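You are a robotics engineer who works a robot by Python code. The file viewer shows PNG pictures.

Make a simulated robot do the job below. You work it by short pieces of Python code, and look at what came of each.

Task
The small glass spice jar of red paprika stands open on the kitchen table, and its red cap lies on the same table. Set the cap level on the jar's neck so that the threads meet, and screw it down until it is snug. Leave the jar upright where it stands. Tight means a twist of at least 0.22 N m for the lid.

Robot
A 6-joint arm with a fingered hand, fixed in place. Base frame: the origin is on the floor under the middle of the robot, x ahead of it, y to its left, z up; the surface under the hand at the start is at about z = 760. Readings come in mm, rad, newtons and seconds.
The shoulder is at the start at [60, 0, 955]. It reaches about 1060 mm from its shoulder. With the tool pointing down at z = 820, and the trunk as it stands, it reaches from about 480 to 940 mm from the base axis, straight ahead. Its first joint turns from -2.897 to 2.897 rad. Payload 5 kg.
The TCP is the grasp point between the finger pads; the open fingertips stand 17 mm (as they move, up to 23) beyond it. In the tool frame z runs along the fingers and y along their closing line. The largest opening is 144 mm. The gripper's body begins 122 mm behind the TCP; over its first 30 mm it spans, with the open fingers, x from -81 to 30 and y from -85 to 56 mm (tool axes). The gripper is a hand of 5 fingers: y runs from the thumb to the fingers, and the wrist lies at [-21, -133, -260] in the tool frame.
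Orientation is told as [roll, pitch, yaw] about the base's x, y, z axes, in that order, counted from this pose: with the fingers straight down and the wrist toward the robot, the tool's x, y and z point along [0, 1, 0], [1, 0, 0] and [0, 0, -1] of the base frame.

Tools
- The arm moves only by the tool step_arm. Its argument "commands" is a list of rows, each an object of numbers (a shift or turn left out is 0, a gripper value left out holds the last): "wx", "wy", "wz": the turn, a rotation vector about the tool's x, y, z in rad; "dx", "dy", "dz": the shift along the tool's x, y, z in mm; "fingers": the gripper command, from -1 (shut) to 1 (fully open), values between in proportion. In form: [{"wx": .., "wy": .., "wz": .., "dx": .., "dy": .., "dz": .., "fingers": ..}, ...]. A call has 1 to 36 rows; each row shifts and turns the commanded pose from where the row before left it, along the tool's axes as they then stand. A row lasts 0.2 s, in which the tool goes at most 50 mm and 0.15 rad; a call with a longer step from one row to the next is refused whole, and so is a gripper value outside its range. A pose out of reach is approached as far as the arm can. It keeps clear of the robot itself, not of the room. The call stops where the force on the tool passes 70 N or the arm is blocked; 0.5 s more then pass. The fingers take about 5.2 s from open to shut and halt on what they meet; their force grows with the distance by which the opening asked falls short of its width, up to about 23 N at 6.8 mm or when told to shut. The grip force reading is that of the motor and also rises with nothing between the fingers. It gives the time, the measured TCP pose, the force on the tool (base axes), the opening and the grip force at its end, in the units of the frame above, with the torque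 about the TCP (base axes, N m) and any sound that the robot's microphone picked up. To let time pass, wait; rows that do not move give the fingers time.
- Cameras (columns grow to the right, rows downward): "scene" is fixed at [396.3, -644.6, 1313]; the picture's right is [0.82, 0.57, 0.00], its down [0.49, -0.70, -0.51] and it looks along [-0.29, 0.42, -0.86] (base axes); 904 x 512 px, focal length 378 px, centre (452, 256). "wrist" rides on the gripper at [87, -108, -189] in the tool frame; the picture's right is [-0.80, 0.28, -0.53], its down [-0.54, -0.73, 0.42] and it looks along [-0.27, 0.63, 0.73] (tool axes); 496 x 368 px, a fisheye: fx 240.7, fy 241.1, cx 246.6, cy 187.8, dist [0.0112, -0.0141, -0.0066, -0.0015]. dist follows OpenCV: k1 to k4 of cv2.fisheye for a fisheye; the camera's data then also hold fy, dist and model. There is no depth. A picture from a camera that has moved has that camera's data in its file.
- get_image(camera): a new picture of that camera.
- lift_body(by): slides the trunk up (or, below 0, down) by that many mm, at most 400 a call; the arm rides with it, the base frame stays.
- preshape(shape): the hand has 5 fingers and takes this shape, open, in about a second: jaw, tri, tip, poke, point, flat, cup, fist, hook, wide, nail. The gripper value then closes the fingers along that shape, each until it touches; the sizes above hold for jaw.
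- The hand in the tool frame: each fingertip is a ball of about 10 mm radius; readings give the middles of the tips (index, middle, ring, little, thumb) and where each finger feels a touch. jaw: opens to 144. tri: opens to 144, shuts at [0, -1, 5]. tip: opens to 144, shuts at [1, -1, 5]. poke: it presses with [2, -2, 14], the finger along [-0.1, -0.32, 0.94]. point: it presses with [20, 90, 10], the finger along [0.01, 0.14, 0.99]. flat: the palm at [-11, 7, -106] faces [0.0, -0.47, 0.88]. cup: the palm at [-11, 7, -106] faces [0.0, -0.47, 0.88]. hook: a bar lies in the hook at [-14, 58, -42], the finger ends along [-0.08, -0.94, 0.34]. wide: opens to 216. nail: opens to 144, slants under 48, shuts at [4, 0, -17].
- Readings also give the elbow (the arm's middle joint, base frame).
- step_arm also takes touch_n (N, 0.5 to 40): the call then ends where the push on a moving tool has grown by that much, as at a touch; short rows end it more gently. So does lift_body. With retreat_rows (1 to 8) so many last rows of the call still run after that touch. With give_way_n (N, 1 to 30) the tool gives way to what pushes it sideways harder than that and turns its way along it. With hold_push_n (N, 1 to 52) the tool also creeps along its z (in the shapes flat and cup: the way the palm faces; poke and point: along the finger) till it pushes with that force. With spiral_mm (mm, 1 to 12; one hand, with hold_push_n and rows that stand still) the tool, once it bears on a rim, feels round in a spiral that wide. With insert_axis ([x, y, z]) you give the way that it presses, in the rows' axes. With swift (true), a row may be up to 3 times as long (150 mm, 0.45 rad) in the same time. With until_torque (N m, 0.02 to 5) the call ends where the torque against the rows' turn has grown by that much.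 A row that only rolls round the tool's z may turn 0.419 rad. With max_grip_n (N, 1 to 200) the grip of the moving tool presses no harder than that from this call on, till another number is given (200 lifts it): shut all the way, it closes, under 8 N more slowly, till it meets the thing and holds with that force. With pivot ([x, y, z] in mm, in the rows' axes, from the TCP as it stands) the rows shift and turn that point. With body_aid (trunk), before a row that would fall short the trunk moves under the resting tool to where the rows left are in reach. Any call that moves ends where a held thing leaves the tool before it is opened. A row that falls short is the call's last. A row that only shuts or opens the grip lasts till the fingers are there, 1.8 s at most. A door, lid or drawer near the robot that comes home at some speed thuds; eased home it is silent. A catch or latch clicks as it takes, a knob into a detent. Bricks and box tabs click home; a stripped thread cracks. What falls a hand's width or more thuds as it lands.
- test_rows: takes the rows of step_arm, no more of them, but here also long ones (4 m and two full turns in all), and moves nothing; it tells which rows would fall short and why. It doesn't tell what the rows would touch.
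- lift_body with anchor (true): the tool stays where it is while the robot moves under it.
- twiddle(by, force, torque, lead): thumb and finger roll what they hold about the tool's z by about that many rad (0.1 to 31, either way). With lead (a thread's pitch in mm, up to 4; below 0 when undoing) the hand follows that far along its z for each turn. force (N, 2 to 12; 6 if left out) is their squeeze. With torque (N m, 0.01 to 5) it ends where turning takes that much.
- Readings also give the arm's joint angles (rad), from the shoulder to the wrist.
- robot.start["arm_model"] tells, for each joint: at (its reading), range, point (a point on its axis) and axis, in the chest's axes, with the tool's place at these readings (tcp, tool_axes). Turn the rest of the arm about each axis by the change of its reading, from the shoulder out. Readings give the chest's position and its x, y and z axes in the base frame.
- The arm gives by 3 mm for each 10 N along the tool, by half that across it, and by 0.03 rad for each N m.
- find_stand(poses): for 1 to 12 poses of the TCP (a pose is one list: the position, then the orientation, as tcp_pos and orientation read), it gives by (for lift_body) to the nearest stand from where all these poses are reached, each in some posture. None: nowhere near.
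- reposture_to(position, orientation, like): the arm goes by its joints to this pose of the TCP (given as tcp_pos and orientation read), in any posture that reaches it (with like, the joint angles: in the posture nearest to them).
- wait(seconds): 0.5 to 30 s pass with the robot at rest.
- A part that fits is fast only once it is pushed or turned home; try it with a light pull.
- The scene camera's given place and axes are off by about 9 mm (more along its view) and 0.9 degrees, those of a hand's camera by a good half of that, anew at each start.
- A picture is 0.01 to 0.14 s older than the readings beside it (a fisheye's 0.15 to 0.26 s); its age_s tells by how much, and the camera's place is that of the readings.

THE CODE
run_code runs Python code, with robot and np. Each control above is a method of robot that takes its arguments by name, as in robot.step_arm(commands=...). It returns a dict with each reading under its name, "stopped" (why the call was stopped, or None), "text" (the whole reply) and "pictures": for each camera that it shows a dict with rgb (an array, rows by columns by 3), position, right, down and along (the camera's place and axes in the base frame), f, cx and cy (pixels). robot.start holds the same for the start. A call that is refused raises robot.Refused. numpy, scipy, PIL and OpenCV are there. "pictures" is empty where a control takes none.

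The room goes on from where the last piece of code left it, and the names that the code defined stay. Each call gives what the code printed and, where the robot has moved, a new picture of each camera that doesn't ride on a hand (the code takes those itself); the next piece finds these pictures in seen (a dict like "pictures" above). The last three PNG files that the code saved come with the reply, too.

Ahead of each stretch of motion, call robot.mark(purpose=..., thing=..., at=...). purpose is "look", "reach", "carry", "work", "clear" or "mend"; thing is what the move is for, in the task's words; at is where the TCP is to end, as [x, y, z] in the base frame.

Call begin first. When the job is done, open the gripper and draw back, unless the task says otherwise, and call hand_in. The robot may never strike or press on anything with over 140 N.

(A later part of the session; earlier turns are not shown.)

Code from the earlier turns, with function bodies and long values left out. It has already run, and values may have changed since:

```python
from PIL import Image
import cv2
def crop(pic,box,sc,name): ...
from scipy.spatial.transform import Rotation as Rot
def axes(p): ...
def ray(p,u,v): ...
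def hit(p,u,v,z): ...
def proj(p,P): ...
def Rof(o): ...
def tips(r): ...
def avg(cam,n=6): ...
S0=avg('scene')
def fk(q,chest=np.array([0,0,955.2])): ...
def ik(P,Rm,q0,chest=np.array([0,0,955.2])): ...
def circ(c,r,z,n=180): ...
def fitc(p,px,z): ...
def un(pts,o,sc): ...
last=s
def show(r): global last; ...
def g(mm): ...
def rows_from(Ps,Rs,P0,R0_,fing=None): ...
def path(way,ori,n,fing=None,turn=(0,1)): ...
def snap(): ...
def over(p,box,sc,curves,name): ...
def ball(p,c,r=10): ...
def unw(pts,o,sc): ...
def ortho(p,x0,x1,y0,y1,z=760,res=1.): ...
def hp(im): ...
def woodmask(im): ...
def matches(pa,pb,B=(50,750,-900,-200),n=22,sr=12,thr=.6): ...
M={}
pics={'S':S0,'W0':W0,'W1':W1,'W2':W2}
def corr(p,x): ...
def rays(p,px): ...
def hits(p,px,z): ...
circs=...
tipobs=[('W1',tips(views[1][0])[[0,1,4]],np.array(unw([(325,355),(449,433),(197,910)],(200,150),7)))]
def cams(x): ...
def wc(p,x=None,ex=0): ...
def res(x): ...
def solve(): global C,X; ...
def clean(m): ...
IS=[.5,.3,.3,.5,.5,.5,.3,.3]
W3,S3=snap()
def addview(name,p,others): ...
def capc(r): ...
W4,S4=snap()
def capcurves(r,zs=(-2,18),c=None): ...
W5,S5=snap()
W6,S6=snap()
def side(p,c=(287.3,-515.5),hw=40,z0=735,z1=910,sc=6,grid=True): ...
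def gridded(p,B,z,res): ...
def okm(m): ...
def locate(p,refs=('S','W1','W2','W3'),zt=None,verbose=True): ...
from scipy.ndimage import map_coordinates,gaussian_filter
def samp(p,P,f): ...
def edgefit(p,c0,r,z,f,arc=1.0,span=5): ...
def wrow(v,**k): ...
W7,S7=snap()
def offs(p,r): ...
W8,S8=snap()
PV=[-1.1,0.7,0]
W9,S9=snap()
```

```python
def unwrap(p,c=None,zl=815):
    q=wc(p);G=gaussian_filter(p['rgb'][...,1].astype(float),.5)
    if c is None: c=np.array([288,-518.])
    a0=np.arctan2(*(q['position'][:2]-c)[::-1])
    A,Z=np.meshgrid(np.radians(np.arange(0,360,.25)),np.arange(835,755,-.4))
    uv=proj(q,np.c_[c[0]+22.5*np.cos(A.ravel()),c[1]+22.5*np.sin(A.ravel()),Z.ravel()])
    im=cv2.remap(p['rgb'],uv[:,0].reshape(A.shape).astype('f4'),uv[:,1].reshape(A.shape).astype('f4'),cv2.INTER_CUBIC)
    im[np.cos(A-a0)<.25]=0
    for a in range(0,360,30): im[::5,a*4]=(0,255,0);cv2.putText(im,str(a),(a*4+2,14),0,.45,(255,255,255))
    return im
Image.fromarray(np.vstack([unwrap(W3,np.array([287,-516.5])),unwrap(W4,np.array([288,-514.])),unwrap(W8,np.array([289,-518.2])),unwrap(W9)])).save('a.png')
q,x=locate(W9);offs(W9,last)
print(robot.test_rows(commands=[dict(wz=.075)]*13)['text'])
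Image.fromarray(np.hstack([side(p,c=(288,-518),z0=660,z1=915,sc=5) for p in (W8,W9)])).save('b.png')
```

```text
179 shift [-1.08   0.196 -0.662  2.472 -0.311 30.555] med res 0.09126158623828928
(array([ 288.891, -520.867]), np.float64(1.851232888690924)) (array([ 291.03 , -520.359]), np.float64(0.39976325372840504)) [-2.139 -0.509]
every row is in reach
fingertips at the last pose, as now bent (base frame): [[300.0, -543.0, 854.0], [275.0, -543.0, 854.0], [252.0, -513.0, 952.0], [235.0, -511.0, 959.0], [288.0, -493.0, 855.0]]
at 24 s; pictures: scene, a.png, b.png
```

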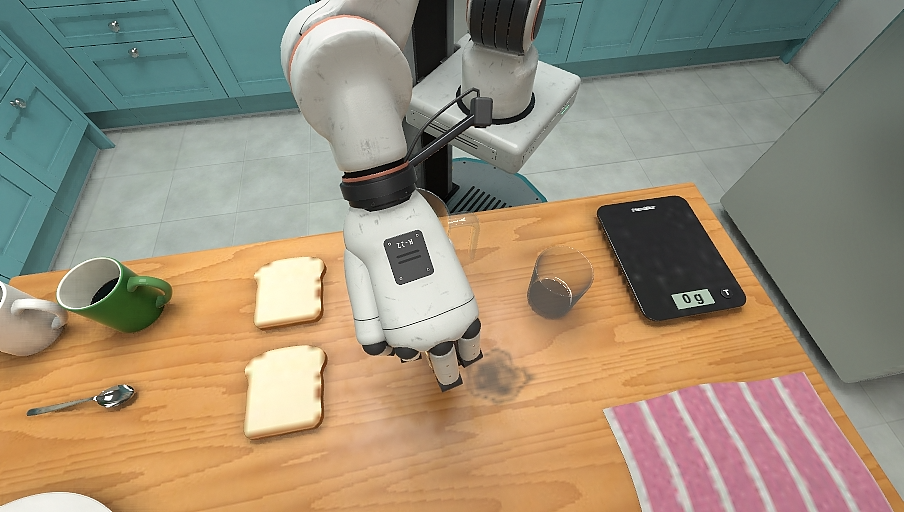

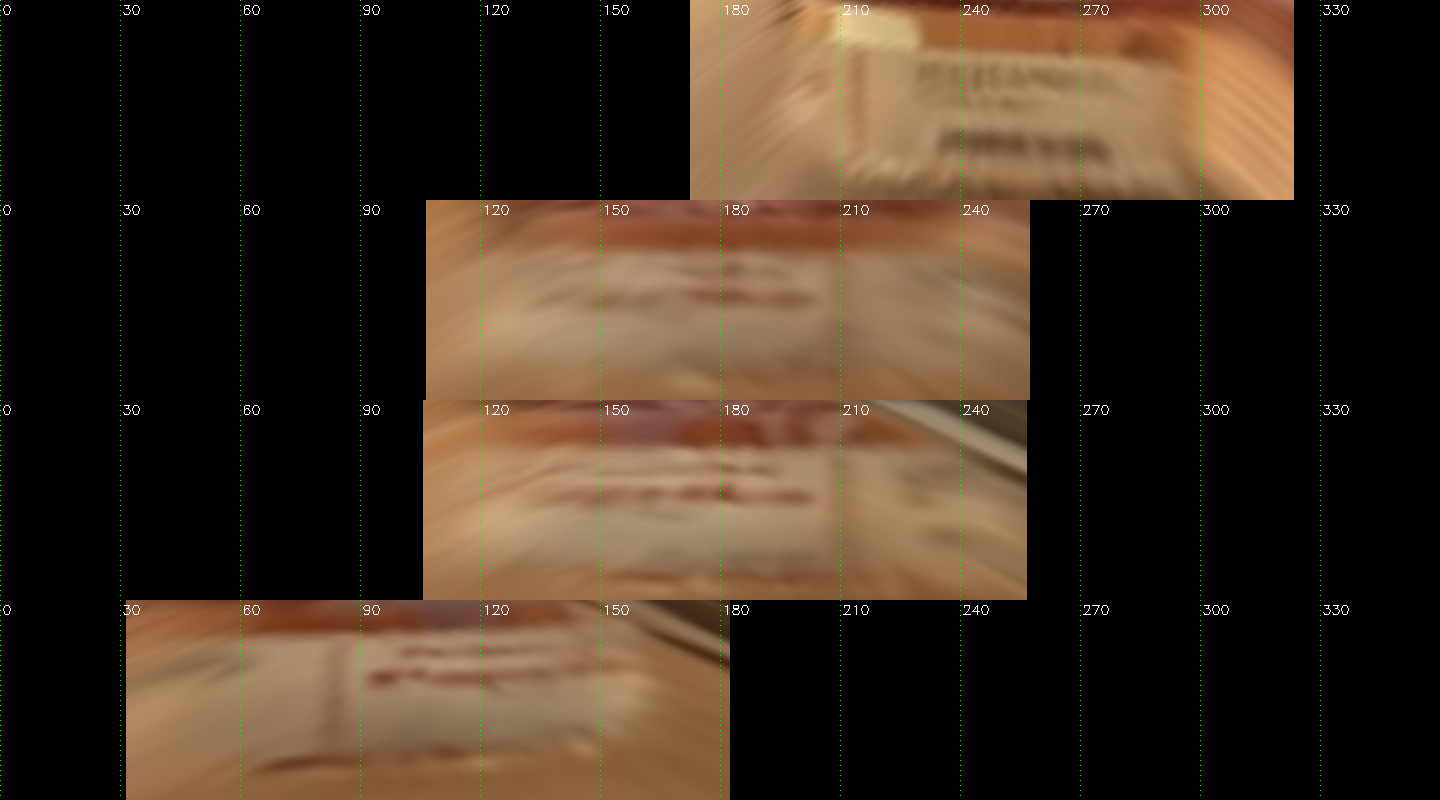

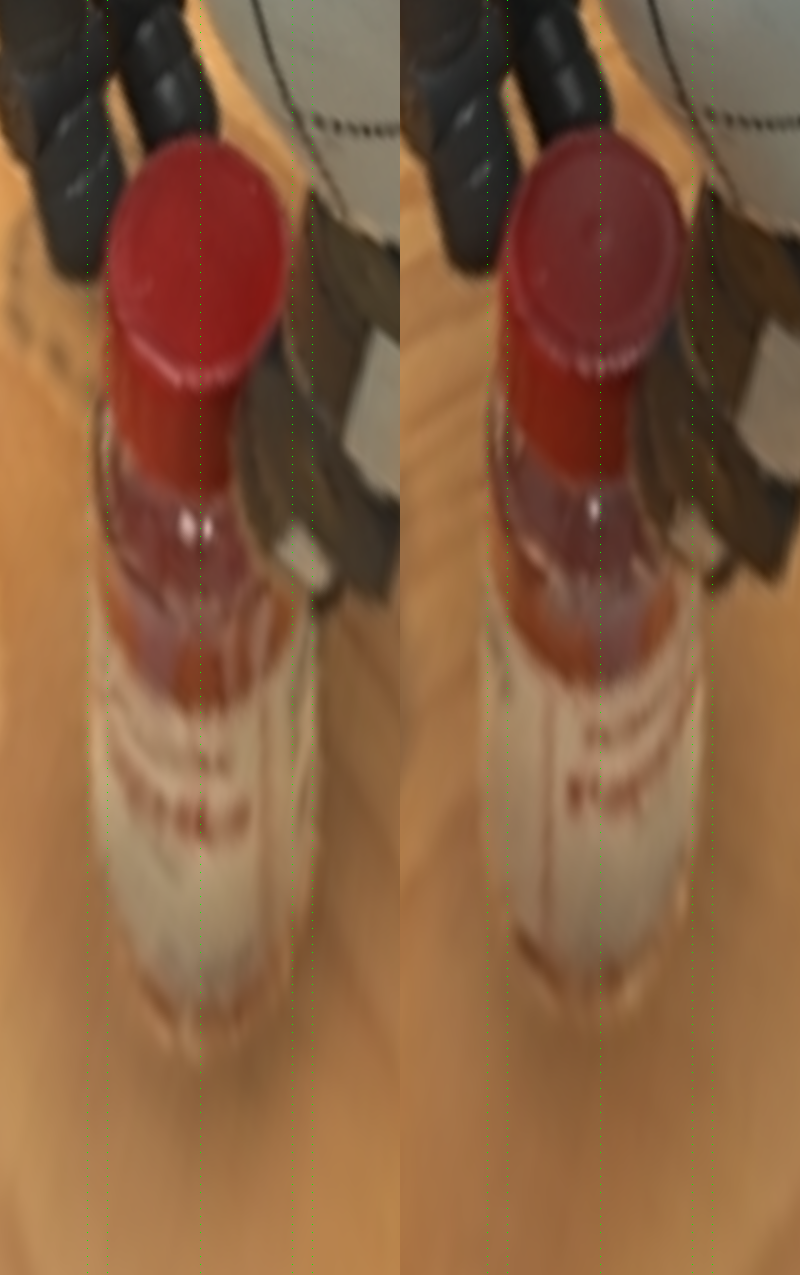

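```python
def enh(im,k=2.2):
    x=im.astype(float);m=x[x.sum(2)>30].mean(0);return np.clip((x-m)*k+140,0,255).astype(np.uint8)
q9,_=locate(W9)
G=gaussian_filter(W9['rgb'][...,2].astype(float),.5)
c9=edgefit(wc(W9),np.array([290,-520.5]),22.5,815,G,arc=(-1,.7),span=3.5);print(c9,edgefit(q9,np.array([289,-520.5]),22.5,815,G,arc=(-1,.7),span=3.5))
Image.fromarray(np.vstack([enh(unwrap(p,np.array(c)))[:,100:1100] for p,c in ((W5,[289.5,-518.3]),(W6,[288,-518]),(W7,[287.7,-518]),(W8,[289.5,-518.2]),(W9,c9[0]))])).save('a.png')
Image.fromarray(np.hstack([np.array(Image.fromarray(p['rgb']).crop((415,315,465,380)).resize((700,910),Image.LANCZOS)) for p in (S0,S3)])).save('b.png')
Image.fromarray(np.hstack([np.array(Image.fromarray(enh(p['rgb'][228:282,182:232],1.6)).resize((600,648),Image.LANCZOS)) for p in (W6,W8,W9)])).save('c.png')
```

```text
179 shift [-1.08   0.196 -0.662  2.472 -0.311 30.555] med res 0.09126158623828928
(array([ 290.049, -521.244]), np.float64(0.20161501576924665)) (array([ 289.027, -520.579]), np.float64(0.2118332228564454))
at 24 s; pictures: a.png, b.png, c.png
```

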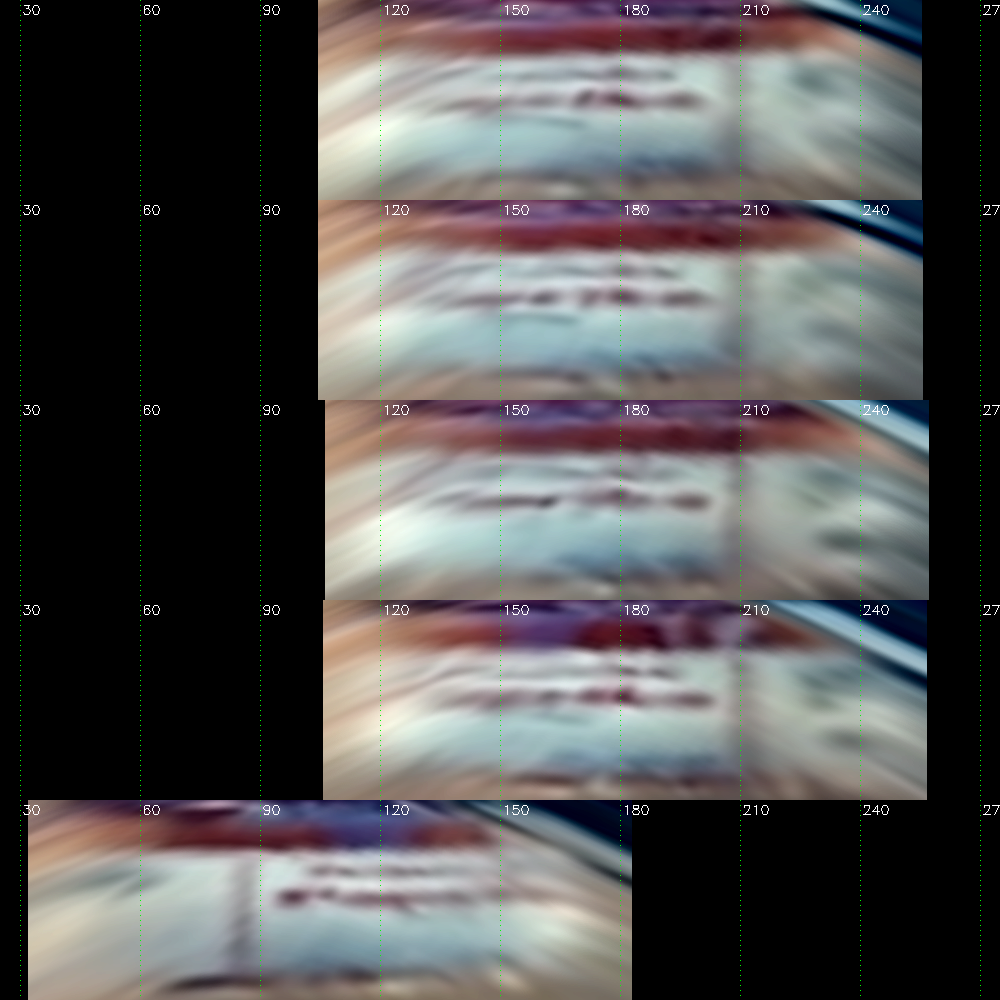

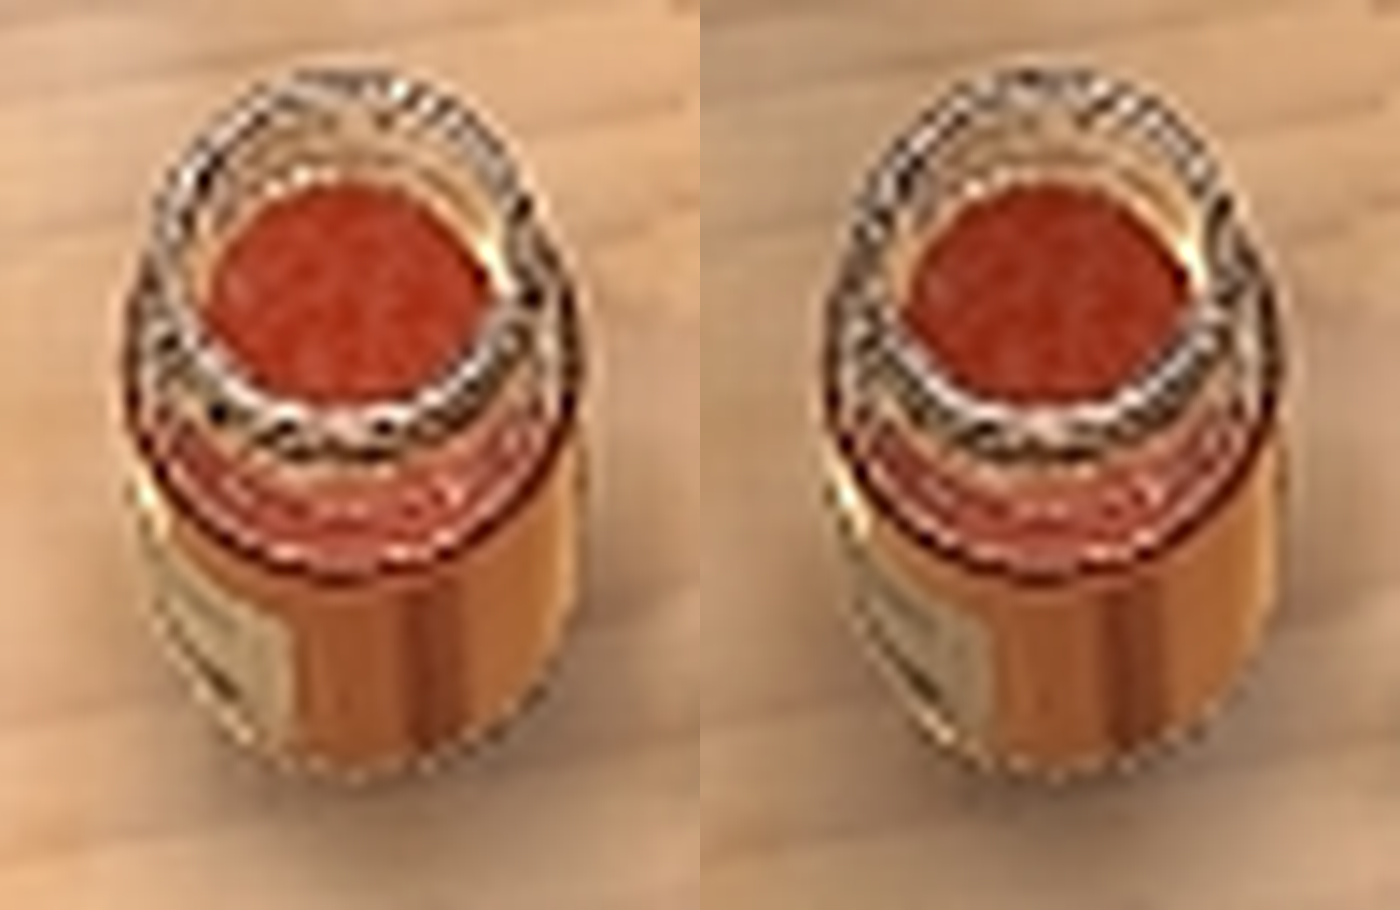

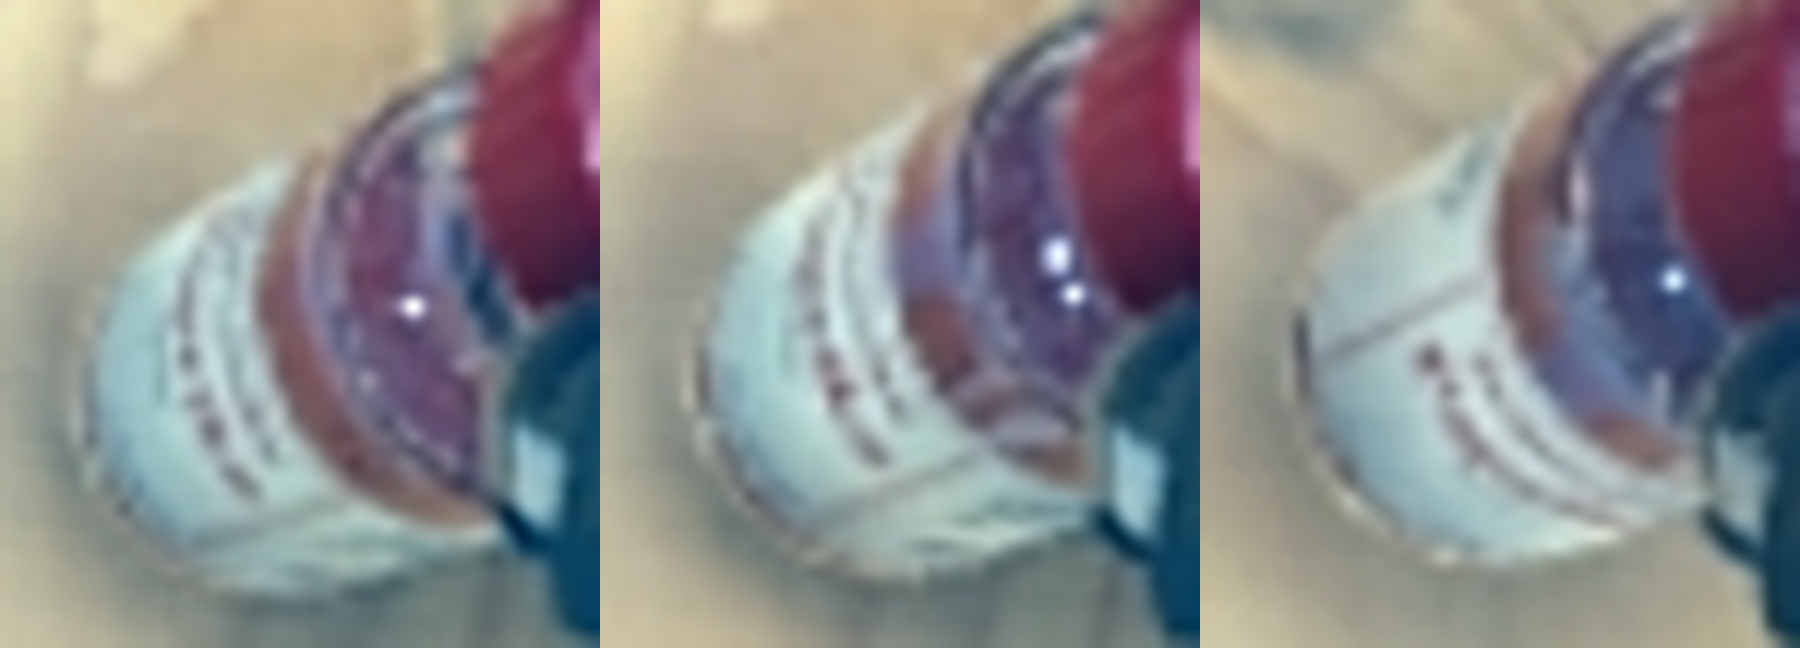

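```python
def turnrows(angs,shift=(0,0,0),ns=4,**k):
    R=Rof([0,0,last['orientation'][2]]);rows=[]
    for i,a in enumerate(angs):
        d=R.T@np.array(shift,float)/ns if i<ns else np.zeros(3)
        rows.append(dict(wz=float(a),dx=float(d[0]),dy=float(d[1]),dz=float(d[2]),**k));R=R@Rot.from_rotvec([0,0,a]).as_matrix()
    return rows
def cop(r):
    F=np.array(r.get('mean force',r['force']));T=np.array(r['torque'])*1000;h=r['tcp_pos'][2]-759.3;c=Rof(r['orientation'])@np.array(PV)
    return np.array([(-h*F[0]-T[1])/F[2],(T[0]-h*F[1])/F[2]])-c[:2],np.array(r['tcp_pos'])+c
def check():
    w,sc=snap();q,x=locate(w);G=gaussian_filter(w['rgb'][...,2].astype(float),.5);c=cop(last)[1][:2]
    a=edgefit(wc(w),c,22.5,815,G,arc=(-1,.7),span=3.5);print('label',a,edgefit(q,c,22.5,815,G,arc=(-1,.7),span=3.5),'cop',cop(last))
    Image.fromarray(enh(unwrap(w,a[0]),1.6)).save('a.png');crop(w,(175,195,285,295),9,'b.png');return w,sc
robot.mark(purpose='work',thing='red cap',at=[289,-518,863])
show(robot.step_arm(commands=turnrows([.04]+[.075]*12+[.04],(-1,1.5,0))+[dict()]*2,hold_push_n=11,until_torque=0.18,pivot=PV))
W10,S10=check()
```

```text
t: 27.6
tcp_pos: [287.8, -518.8, 863.3]
orientation: [0.006, -0.005, -1.578]
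force: [0.0, -0.5, 11.9]
mean force: [-0.19, -0.49, 9.91]
torque: [-0.05, 0.02, 0.02]
finger_gap: 28.8
grasp_force: 23.3
shape: tri
fingertips: [[11.8, 24.0, 5.7], [-13.2, 24.2, 5.2], [-35.8, -5.6, -92.7], [-52.2, -7.1, -99.9], [-1.8, -27.3, 3.3]]
touch: [[8.9, 17.8, 5.0], [-9.1, 17.6, 5.1], -, -, [-1.7, -19.1, 4.2]]
joint angles: [1.077, 0.075, 0.0, 2.047, -0.775, 0.592, 0.822]
elbow: [90.7, -57.4, 1305.3]
joints allow a turn about the tool's z of: [3.491, -0.175]
trunk travel left (down, up): [-364.0, 226.0]
chest position: [0.1, 1.0, 954.2]
chest axes: [[1.0, 0.0, 0.0001], [0.0, 1.0, 0.0003], [-0.0001, -0.0003, 1.0]]
193 shift [-2.027  3.016  1.03  -0.624 -0.475 -2.526] med res 0.07970512804506313
label (array([ 289.267, -521.385]), np.float64(1.1422217068801248)) (array([ 286.964, -518.886]), np.float64(0.226466843060173)) cop (array([1.081, 0.789]), array([ 286.695, -519.492,  863.297]))
at 28 s; pictures: scene, w.png, a.png, b.png
```

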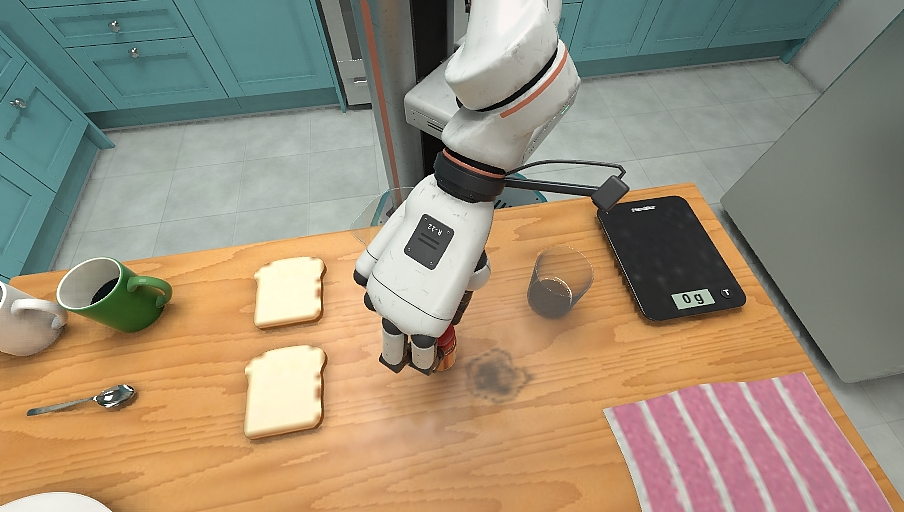

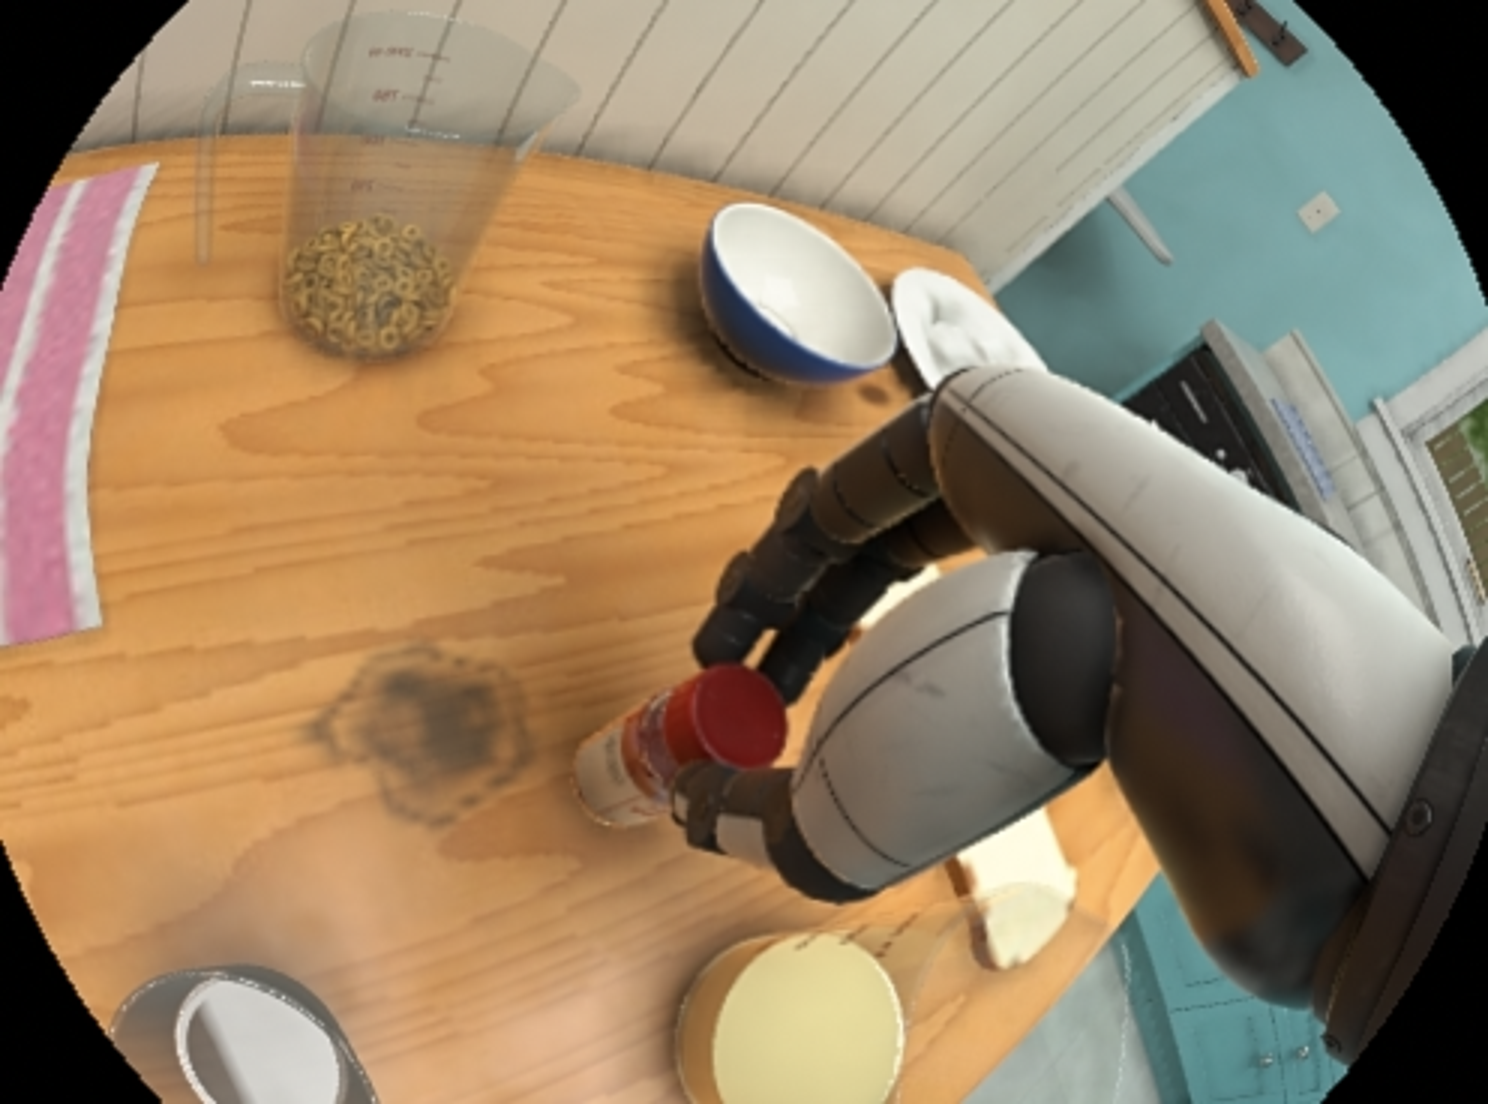

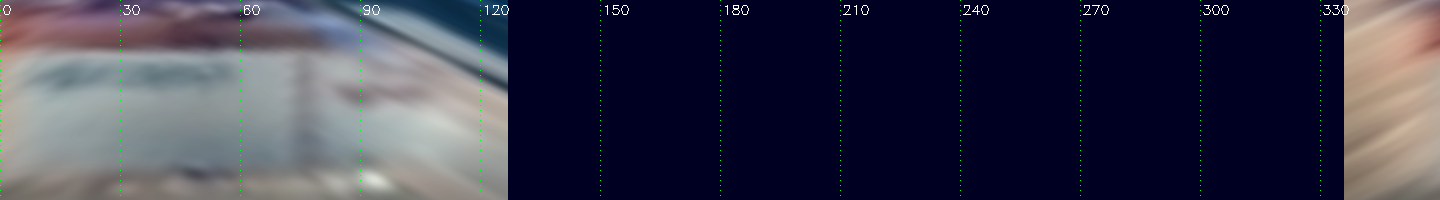

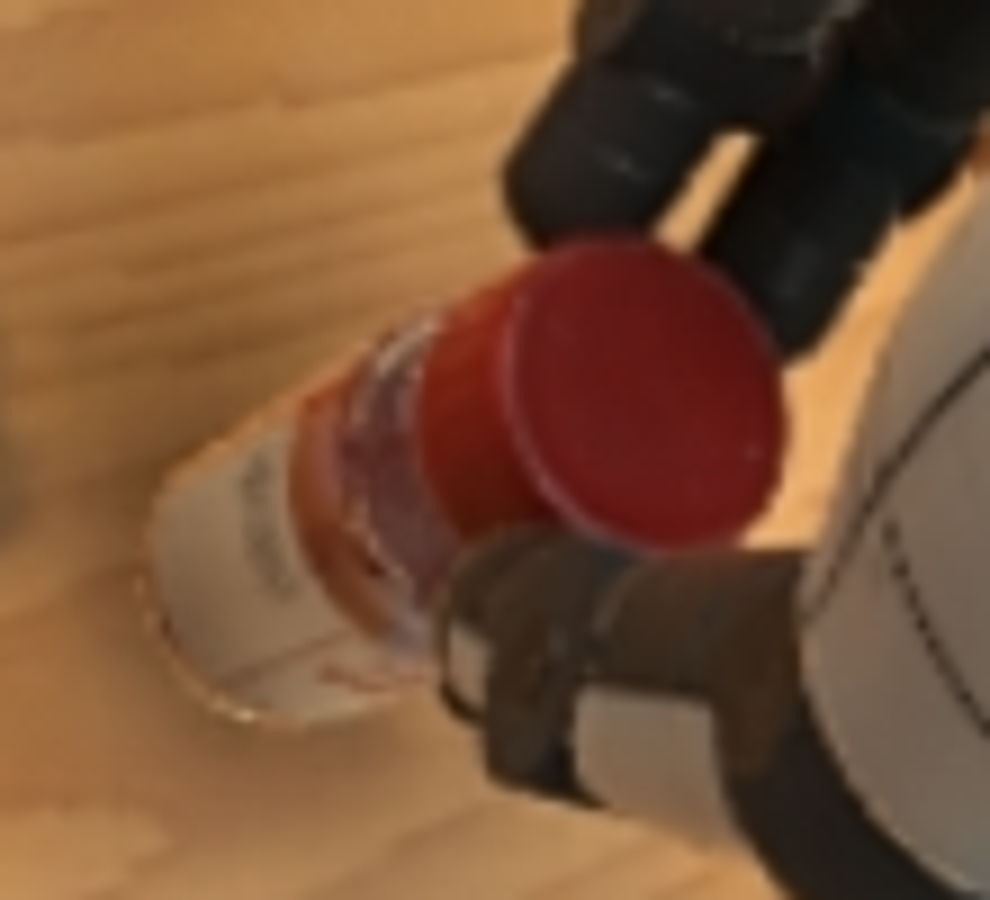

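```python
Xold=X.copy();Cold=dict(C)
for name,p in (('W6',W6),('W7',W7),('W9',W9),('W10',W10)):
    q,_=locate(p,verbose=False)
    for a in ('S','W0','W1','W2','W3'): M[a,name]=okm(matches(Cold[a],q,B=(0,650,-850,-250),n=18,sr=8,thr=.65))
for name,p in (('W6',W6),('W7',W7),('W9',W9),('W10',W10)): pics[name]=p
loose={'W1':4,'W2':6,'W9':15}
def res(x):
    C=cams(x);zt=x[12];sg=np.concatenate([np.array([.6,.6,.6,1.5,1.5,1.5])*loose.get(k,1) for k in pics if k!='S'])
    r=[x[:6]/[6,6,10,10,10,10],x[6:12]/[3,3,5,5,5,5],[(zt-760)/3],x[22:-8]/sg,x[-8:]/IS]
    for (a,b),m in M.items():
        if m: r.append((hits(C[a],[k[0] for k in m],zt)-hits(C[b],[k[1] for k in m],zt))[:,:2].ravel()/.7)
    G={'ct':(x[13:15],x[15],zt+x[16]),'cb':(x[13:15],x[15],zt),'jr':(x[17:19],x[19],zt+x[20]),'jb':(x[17:19],x[21],zt+3)}
    for k,px,n in circs:
        c,rad,z=G[n];r.append((np.linalg.norm(hits(C[k],px,z)[:,:2]-c,axis=1)-rad)/.5)
    for k,P,px in tipobs: r.append((proj(wc(pics[k],x),P)-px).ravel()/.8)
    return np.concatenate(r)
solve()
ims=[]
for k in ('W6','W7','W9','W10'):
    G=gaussian_filter(pics[k]['rgb'][...,2].astype(float),.5)
    for h in (54,56): 
        c=X[17:19]
        for it in range(3): c,e=edgefit(C[k],c,22.5,X[12]+h,G,arc=(-.8,.7),span=2.5)
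        print(k,h,c,e)
Image.fromarray(np.hstack([np.array(Image.fromarray(p['rgb']).crop((415,315,465,380)).resize((700,910),Image.LANCZOS)) for p in (S0,S10)])).save('b.png')
Image.fromarray(np.hstack([side(p,c=c,z0=660,z1=915,sc=5) for p,c in ((W8,(288,-518)),(W9,(290,-521)),(W10,(288,-521)))])).save('a.png')
```

```text
rms 0.4956030426305066 181.5979292817543
scene [-5.284 -4.526 11.202 -4.225  5.395 -3.683] [1.03  1.465 1.553 2.079 2.061 2.411]
wrist [ 1.199  1.114  2.946 -1.206 -1.847  4.855] [0.615 0.663 1.296 1.857 1.89  2.27 ]
table [758.171] [1.397]
cap [ 358.845 -671.69    18.505   19.87 ] [0.738 0.695 0.152 0.686]
jar [ 287.362 -519.361   16.447   99.032   22.361] [0.66  0.542 0.126 0.997 0.295]
intr [ 0.211  0.007  0.293 -0.427 -0.581  0.092  0.1    0.101] [0.531 0.253 0.314 0.622 0.586 0.509 0.305 0.307]
[[ -0.657   0.39    0.201  -0.451  -0.541  -0.146]
 [  1.143   0.809   0.775   0.612  -1.528  -0.248]
 [  1.688  -1.441  -1.507   0.478  -3.32    0.554]
 [ -0.456   0.155   0.188   1.172   1.088  -0.949]
 [  0.34    0.183  -0.019  -2.012   0.496   0.303]
 [  0.987  -0.06    0.134  -0.311  -0.173   0.038]
 [  3.521   4.494   0.118  17.091 -17.975 -20.998]
 [  0.768   0.032  -1.115  -0.18    0.321   1.226]]
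W6 54 [ 289.873 -520.305] 0.23387286915759042
W6 56 [ 288.951 -520.322] 0.24029799121865084
W7 54 [ 290.05  -519.803] 0.19452524154514686
W7 56 [ 289.124 -519.827] 0.21141957178614249
W9 54 [ 280.319 -522.395] 1.3428530520939448
W9 56 [ 288.704 -522.998] 0.24271548194056586
W10 54 [ 286.218 -522.06 ] 0.20210283622209171
W10 56 [ 286.825 -521.3  ] 0.21758333004373206
at 28 s; pictures: b.png, a.png
```

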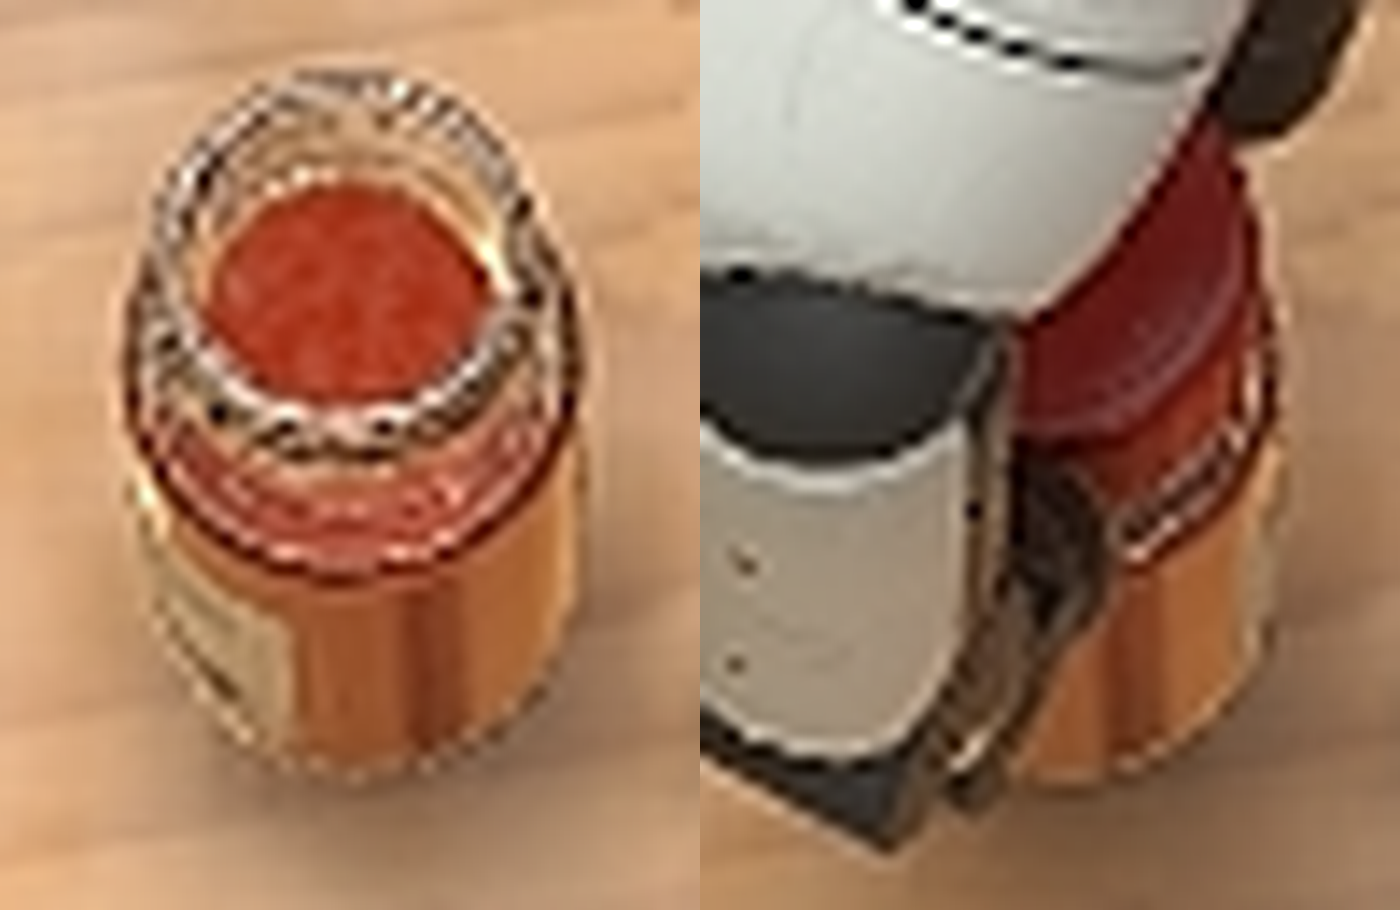

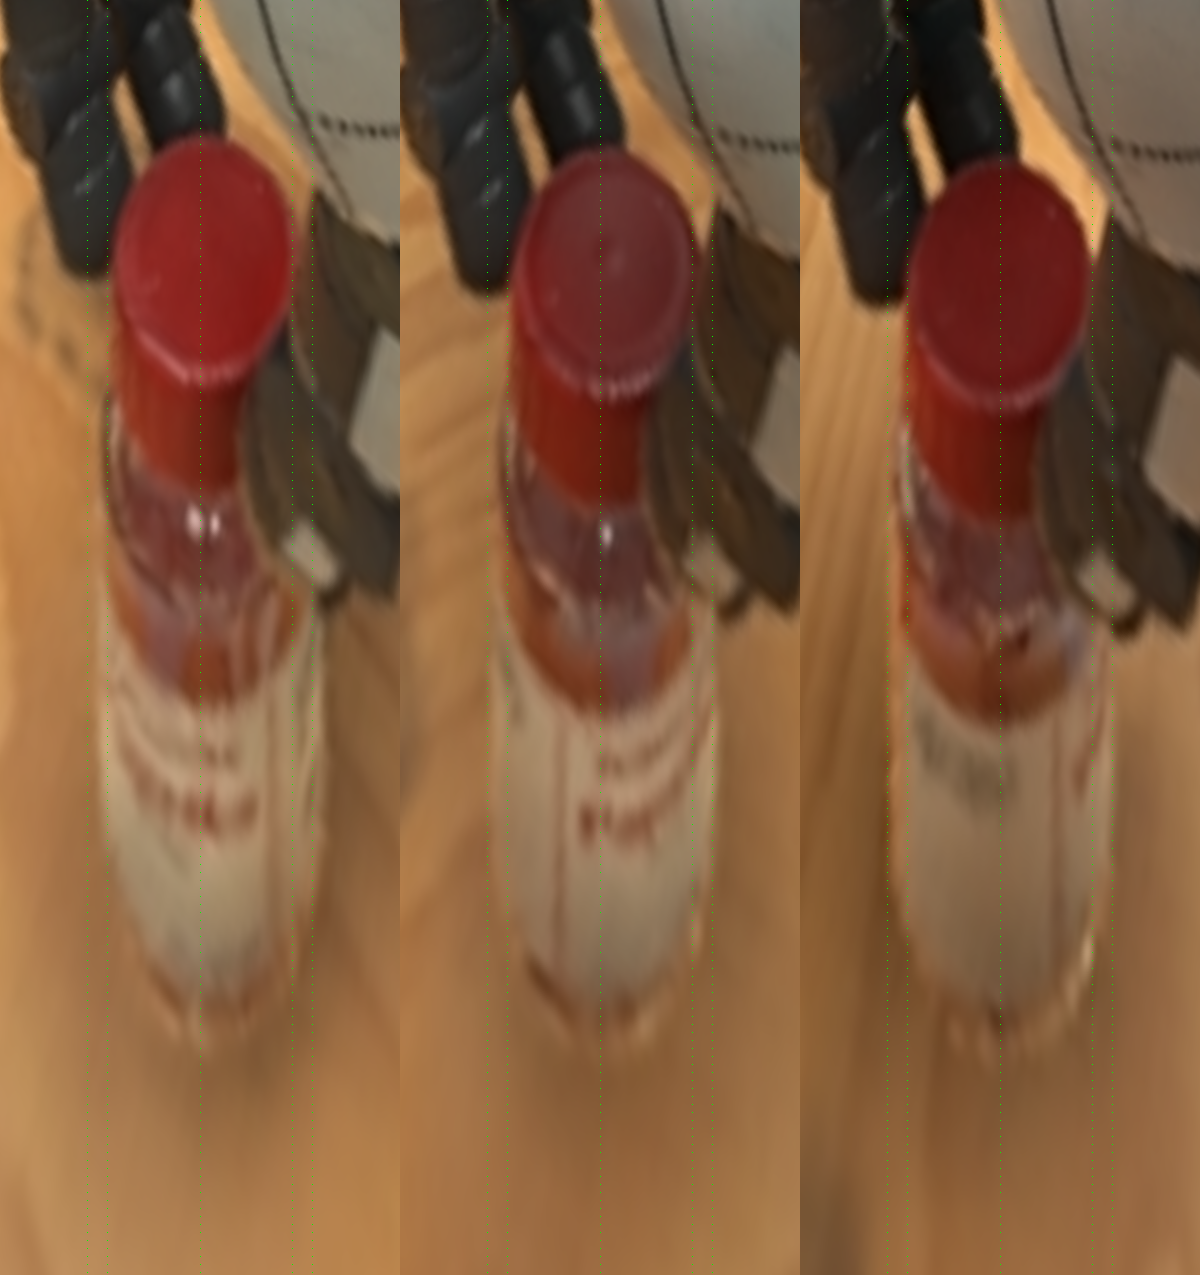

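```python
robot.mark(purpose='work',thing='red cap',at=[286.5,-519.5,863.5])
show(robot.step_arm(commands=[dict(dz=-2.5),dict(dz=-2),dict(fingers=g(52))]+[dict(wz=-a) for a in [.08,.16]+[.225]*8+[.16,.08]]+[dict()],pivot=PV))
W11,S11=check()
over(wc(W11),(175,185,285,300),8,[ball(W11,c) for c in tips(last)[[0,1,4]]]+capcurves(last,zs=(-2,17.5),c=PV[:2]),'b.png')
```

```text
t: 32.4
tcp_pos: [286.2, -519.8, 860.8]
orientation: [-0.004, -0.005, 0.703]
force: [0.9, -0.6, -0.2]
torque: [0.01, 0.02, 0.02]
finger_gap: 55.0
grasp_force: 0.1
shape: tri
fingertips: [[11.5, 35.8, 4.7], [-12.0, 35.7, 4.4], [-35.2, -10.8, -78.8], [-50.7, -12.0, -88.4], [-0.3, -37.1, 4.0]]
joint angles: [1.354, 0.611, 0.0, 1.3, -0.047, 1.908, -2.773]
elbow: [111.1, -230.4, 1220.6]
joints allow a turn about the tool's z of: [1.571, -0.175]
trunk travel left (down, up): [-364.0, 226.0]
chest position: [0.6, -1.6, 954.5]
chest axes: [[1.0, 0.0, -0.0002], [0.0, 1.0, 0.0015], [0.0002, -0.0015, 1.0]]
33 shift [  0.219   0.193   0.691 -14.138  -0.197 -33.303] med res 0.13358441564666634
label (array([ 288.799, -519.23 ]), np.float64(0.18053693599061696)) (array([ 289.278, -519.682]), np.float64(0.17605515059722315)) cop (array([ 555.505, -354.113]), array([ 287.445, -520.187,  860.808]))
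at 32 s; pictures: scene, w.png, a.png, b.png
```

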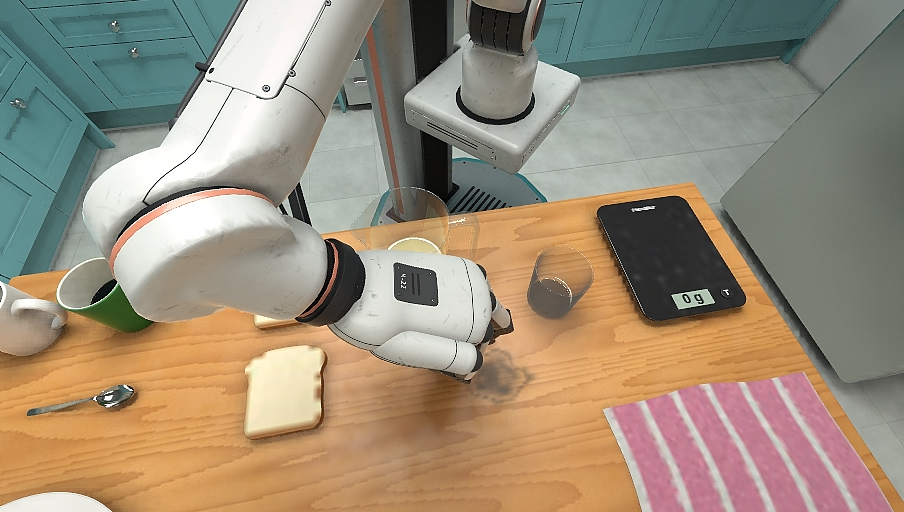

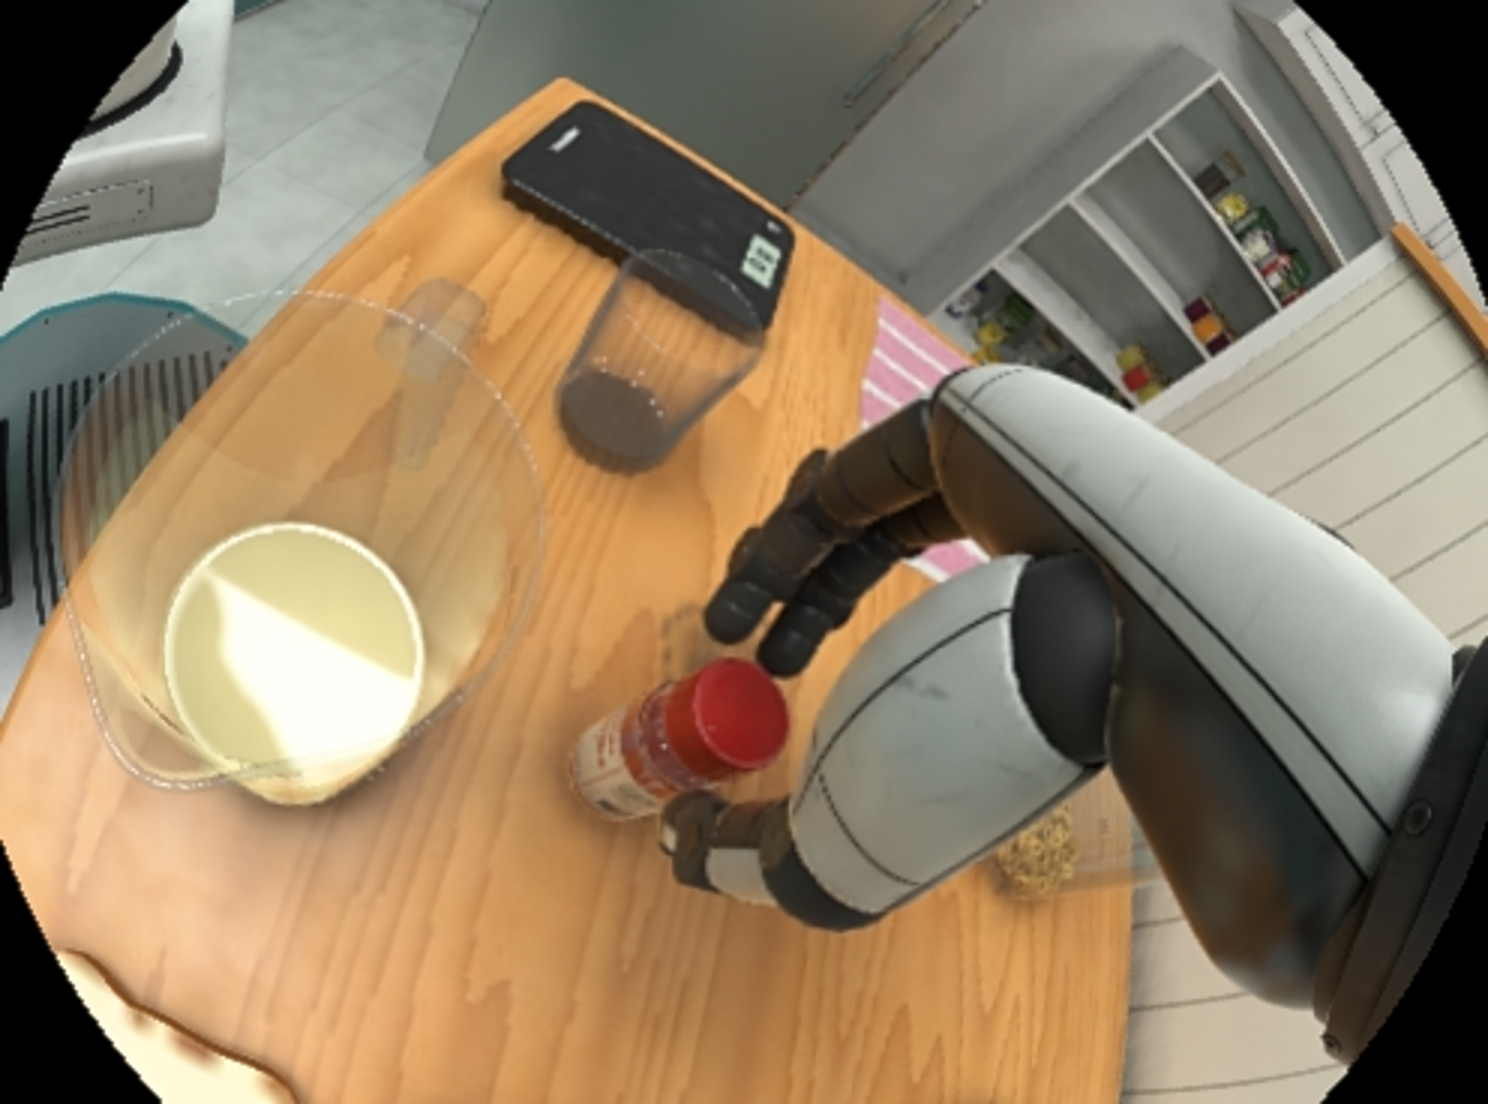

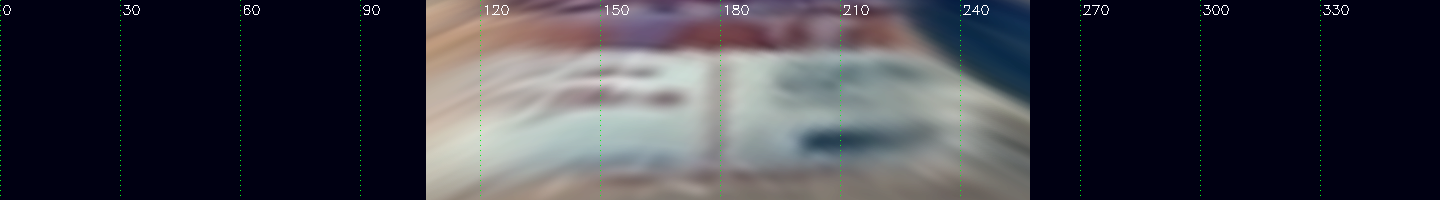

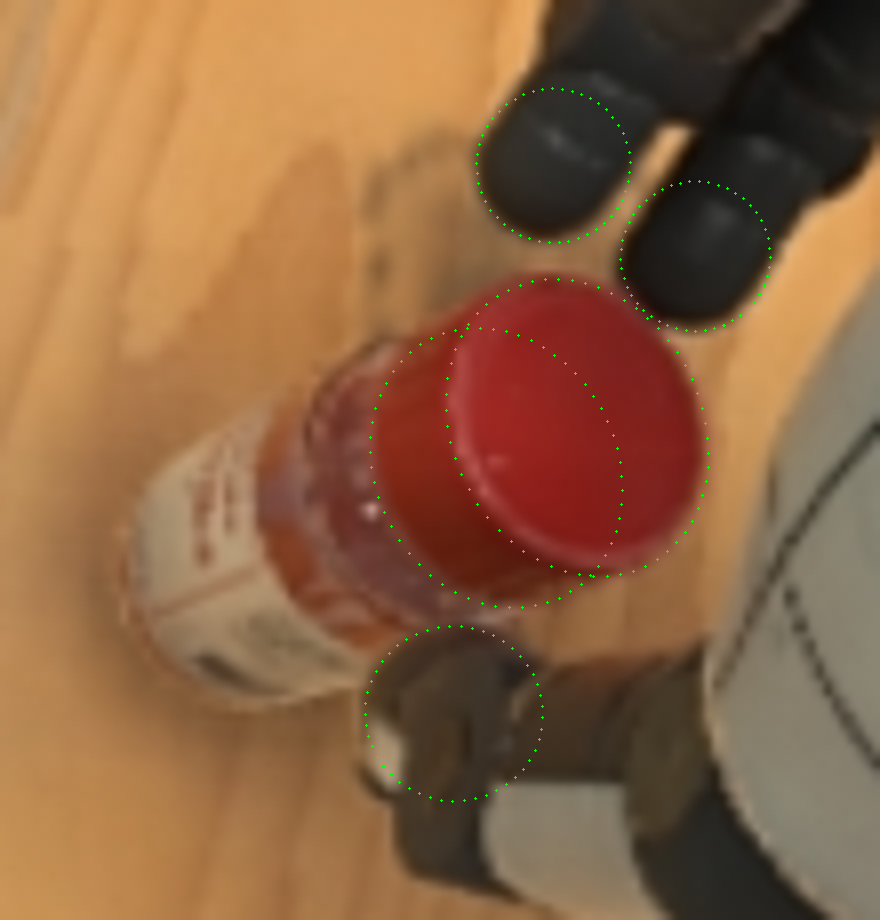

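```python
robot.mark(purpose='work',thing='red cap',at=[287.5,-519.5,861])
show(robot.step_arm(commands=[wrow([.3,0,2]),dict(fingers=-1),dict()]))
w,sc=check()
if last['grasp_force']>18:
    show(robot.step_arm(commands=[dict()]*4+turnrows([.05]+[.1]*10+[.05]),hold_push_n=20,until_torque=0.3,pivot=PV))
    W12,S12=check()
```

```text
t: 34.9
tcp_pos: [285.0, -518.1, 863.1]
orientation: [0.003, -0.005, 0.699]
force: [1.2, 0.8, 1.5]
mean force: [0.03, 0.06, 0.24]
torque: [0.01, -0.02, 0.0]
finger_gap: 29.8
grasp_force: 16.1
shape: tri
fingertips: [[12.1, 20.8, 5.6], [-12.6, 23.1, 4.8], [-35.0, -9.1, -87.3], [-51.5, -10.4, -95.1], [-0.6, -30.3, 4.5]]
touch: [[7.8, 14.6, 6.7], [-9.1, 16.2, 4.9], -, -, [-1.8, -22.3, 3.2]]
joint angles: [1.354, 0.611, 0.0, 1.297, -0.052, 1.915, -2.768]
elbow: [109.7, -231.1, 1223.5]
joints allow a turn about the tool's z of: [1.571, -0.175]
trunk travel left (down, up): [-364.0, 226.0]
chest position: [0.6, -1.5, 954.5]
chest axes: [[1.0, 0.0, -0.0001], [0.0, 1.0, 0.0013], [0.0001, -0.0013, 1.0]]
37 shift [-0.559  0.184  0.507  1.924  1.055  1.021] med res 0.11808714954673559
label (array([ 287.71 , -521.779]), np.float64(0.17564992642211044)) (array([ 287.377, -521.656]), np.float64(0.19956410826341547)) cop (array([69.115, 16.108]), array([ 286.244, -518.492,  863.1  ]))
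at 35 s; pictures: scene, w.png, a.png, b.png
```

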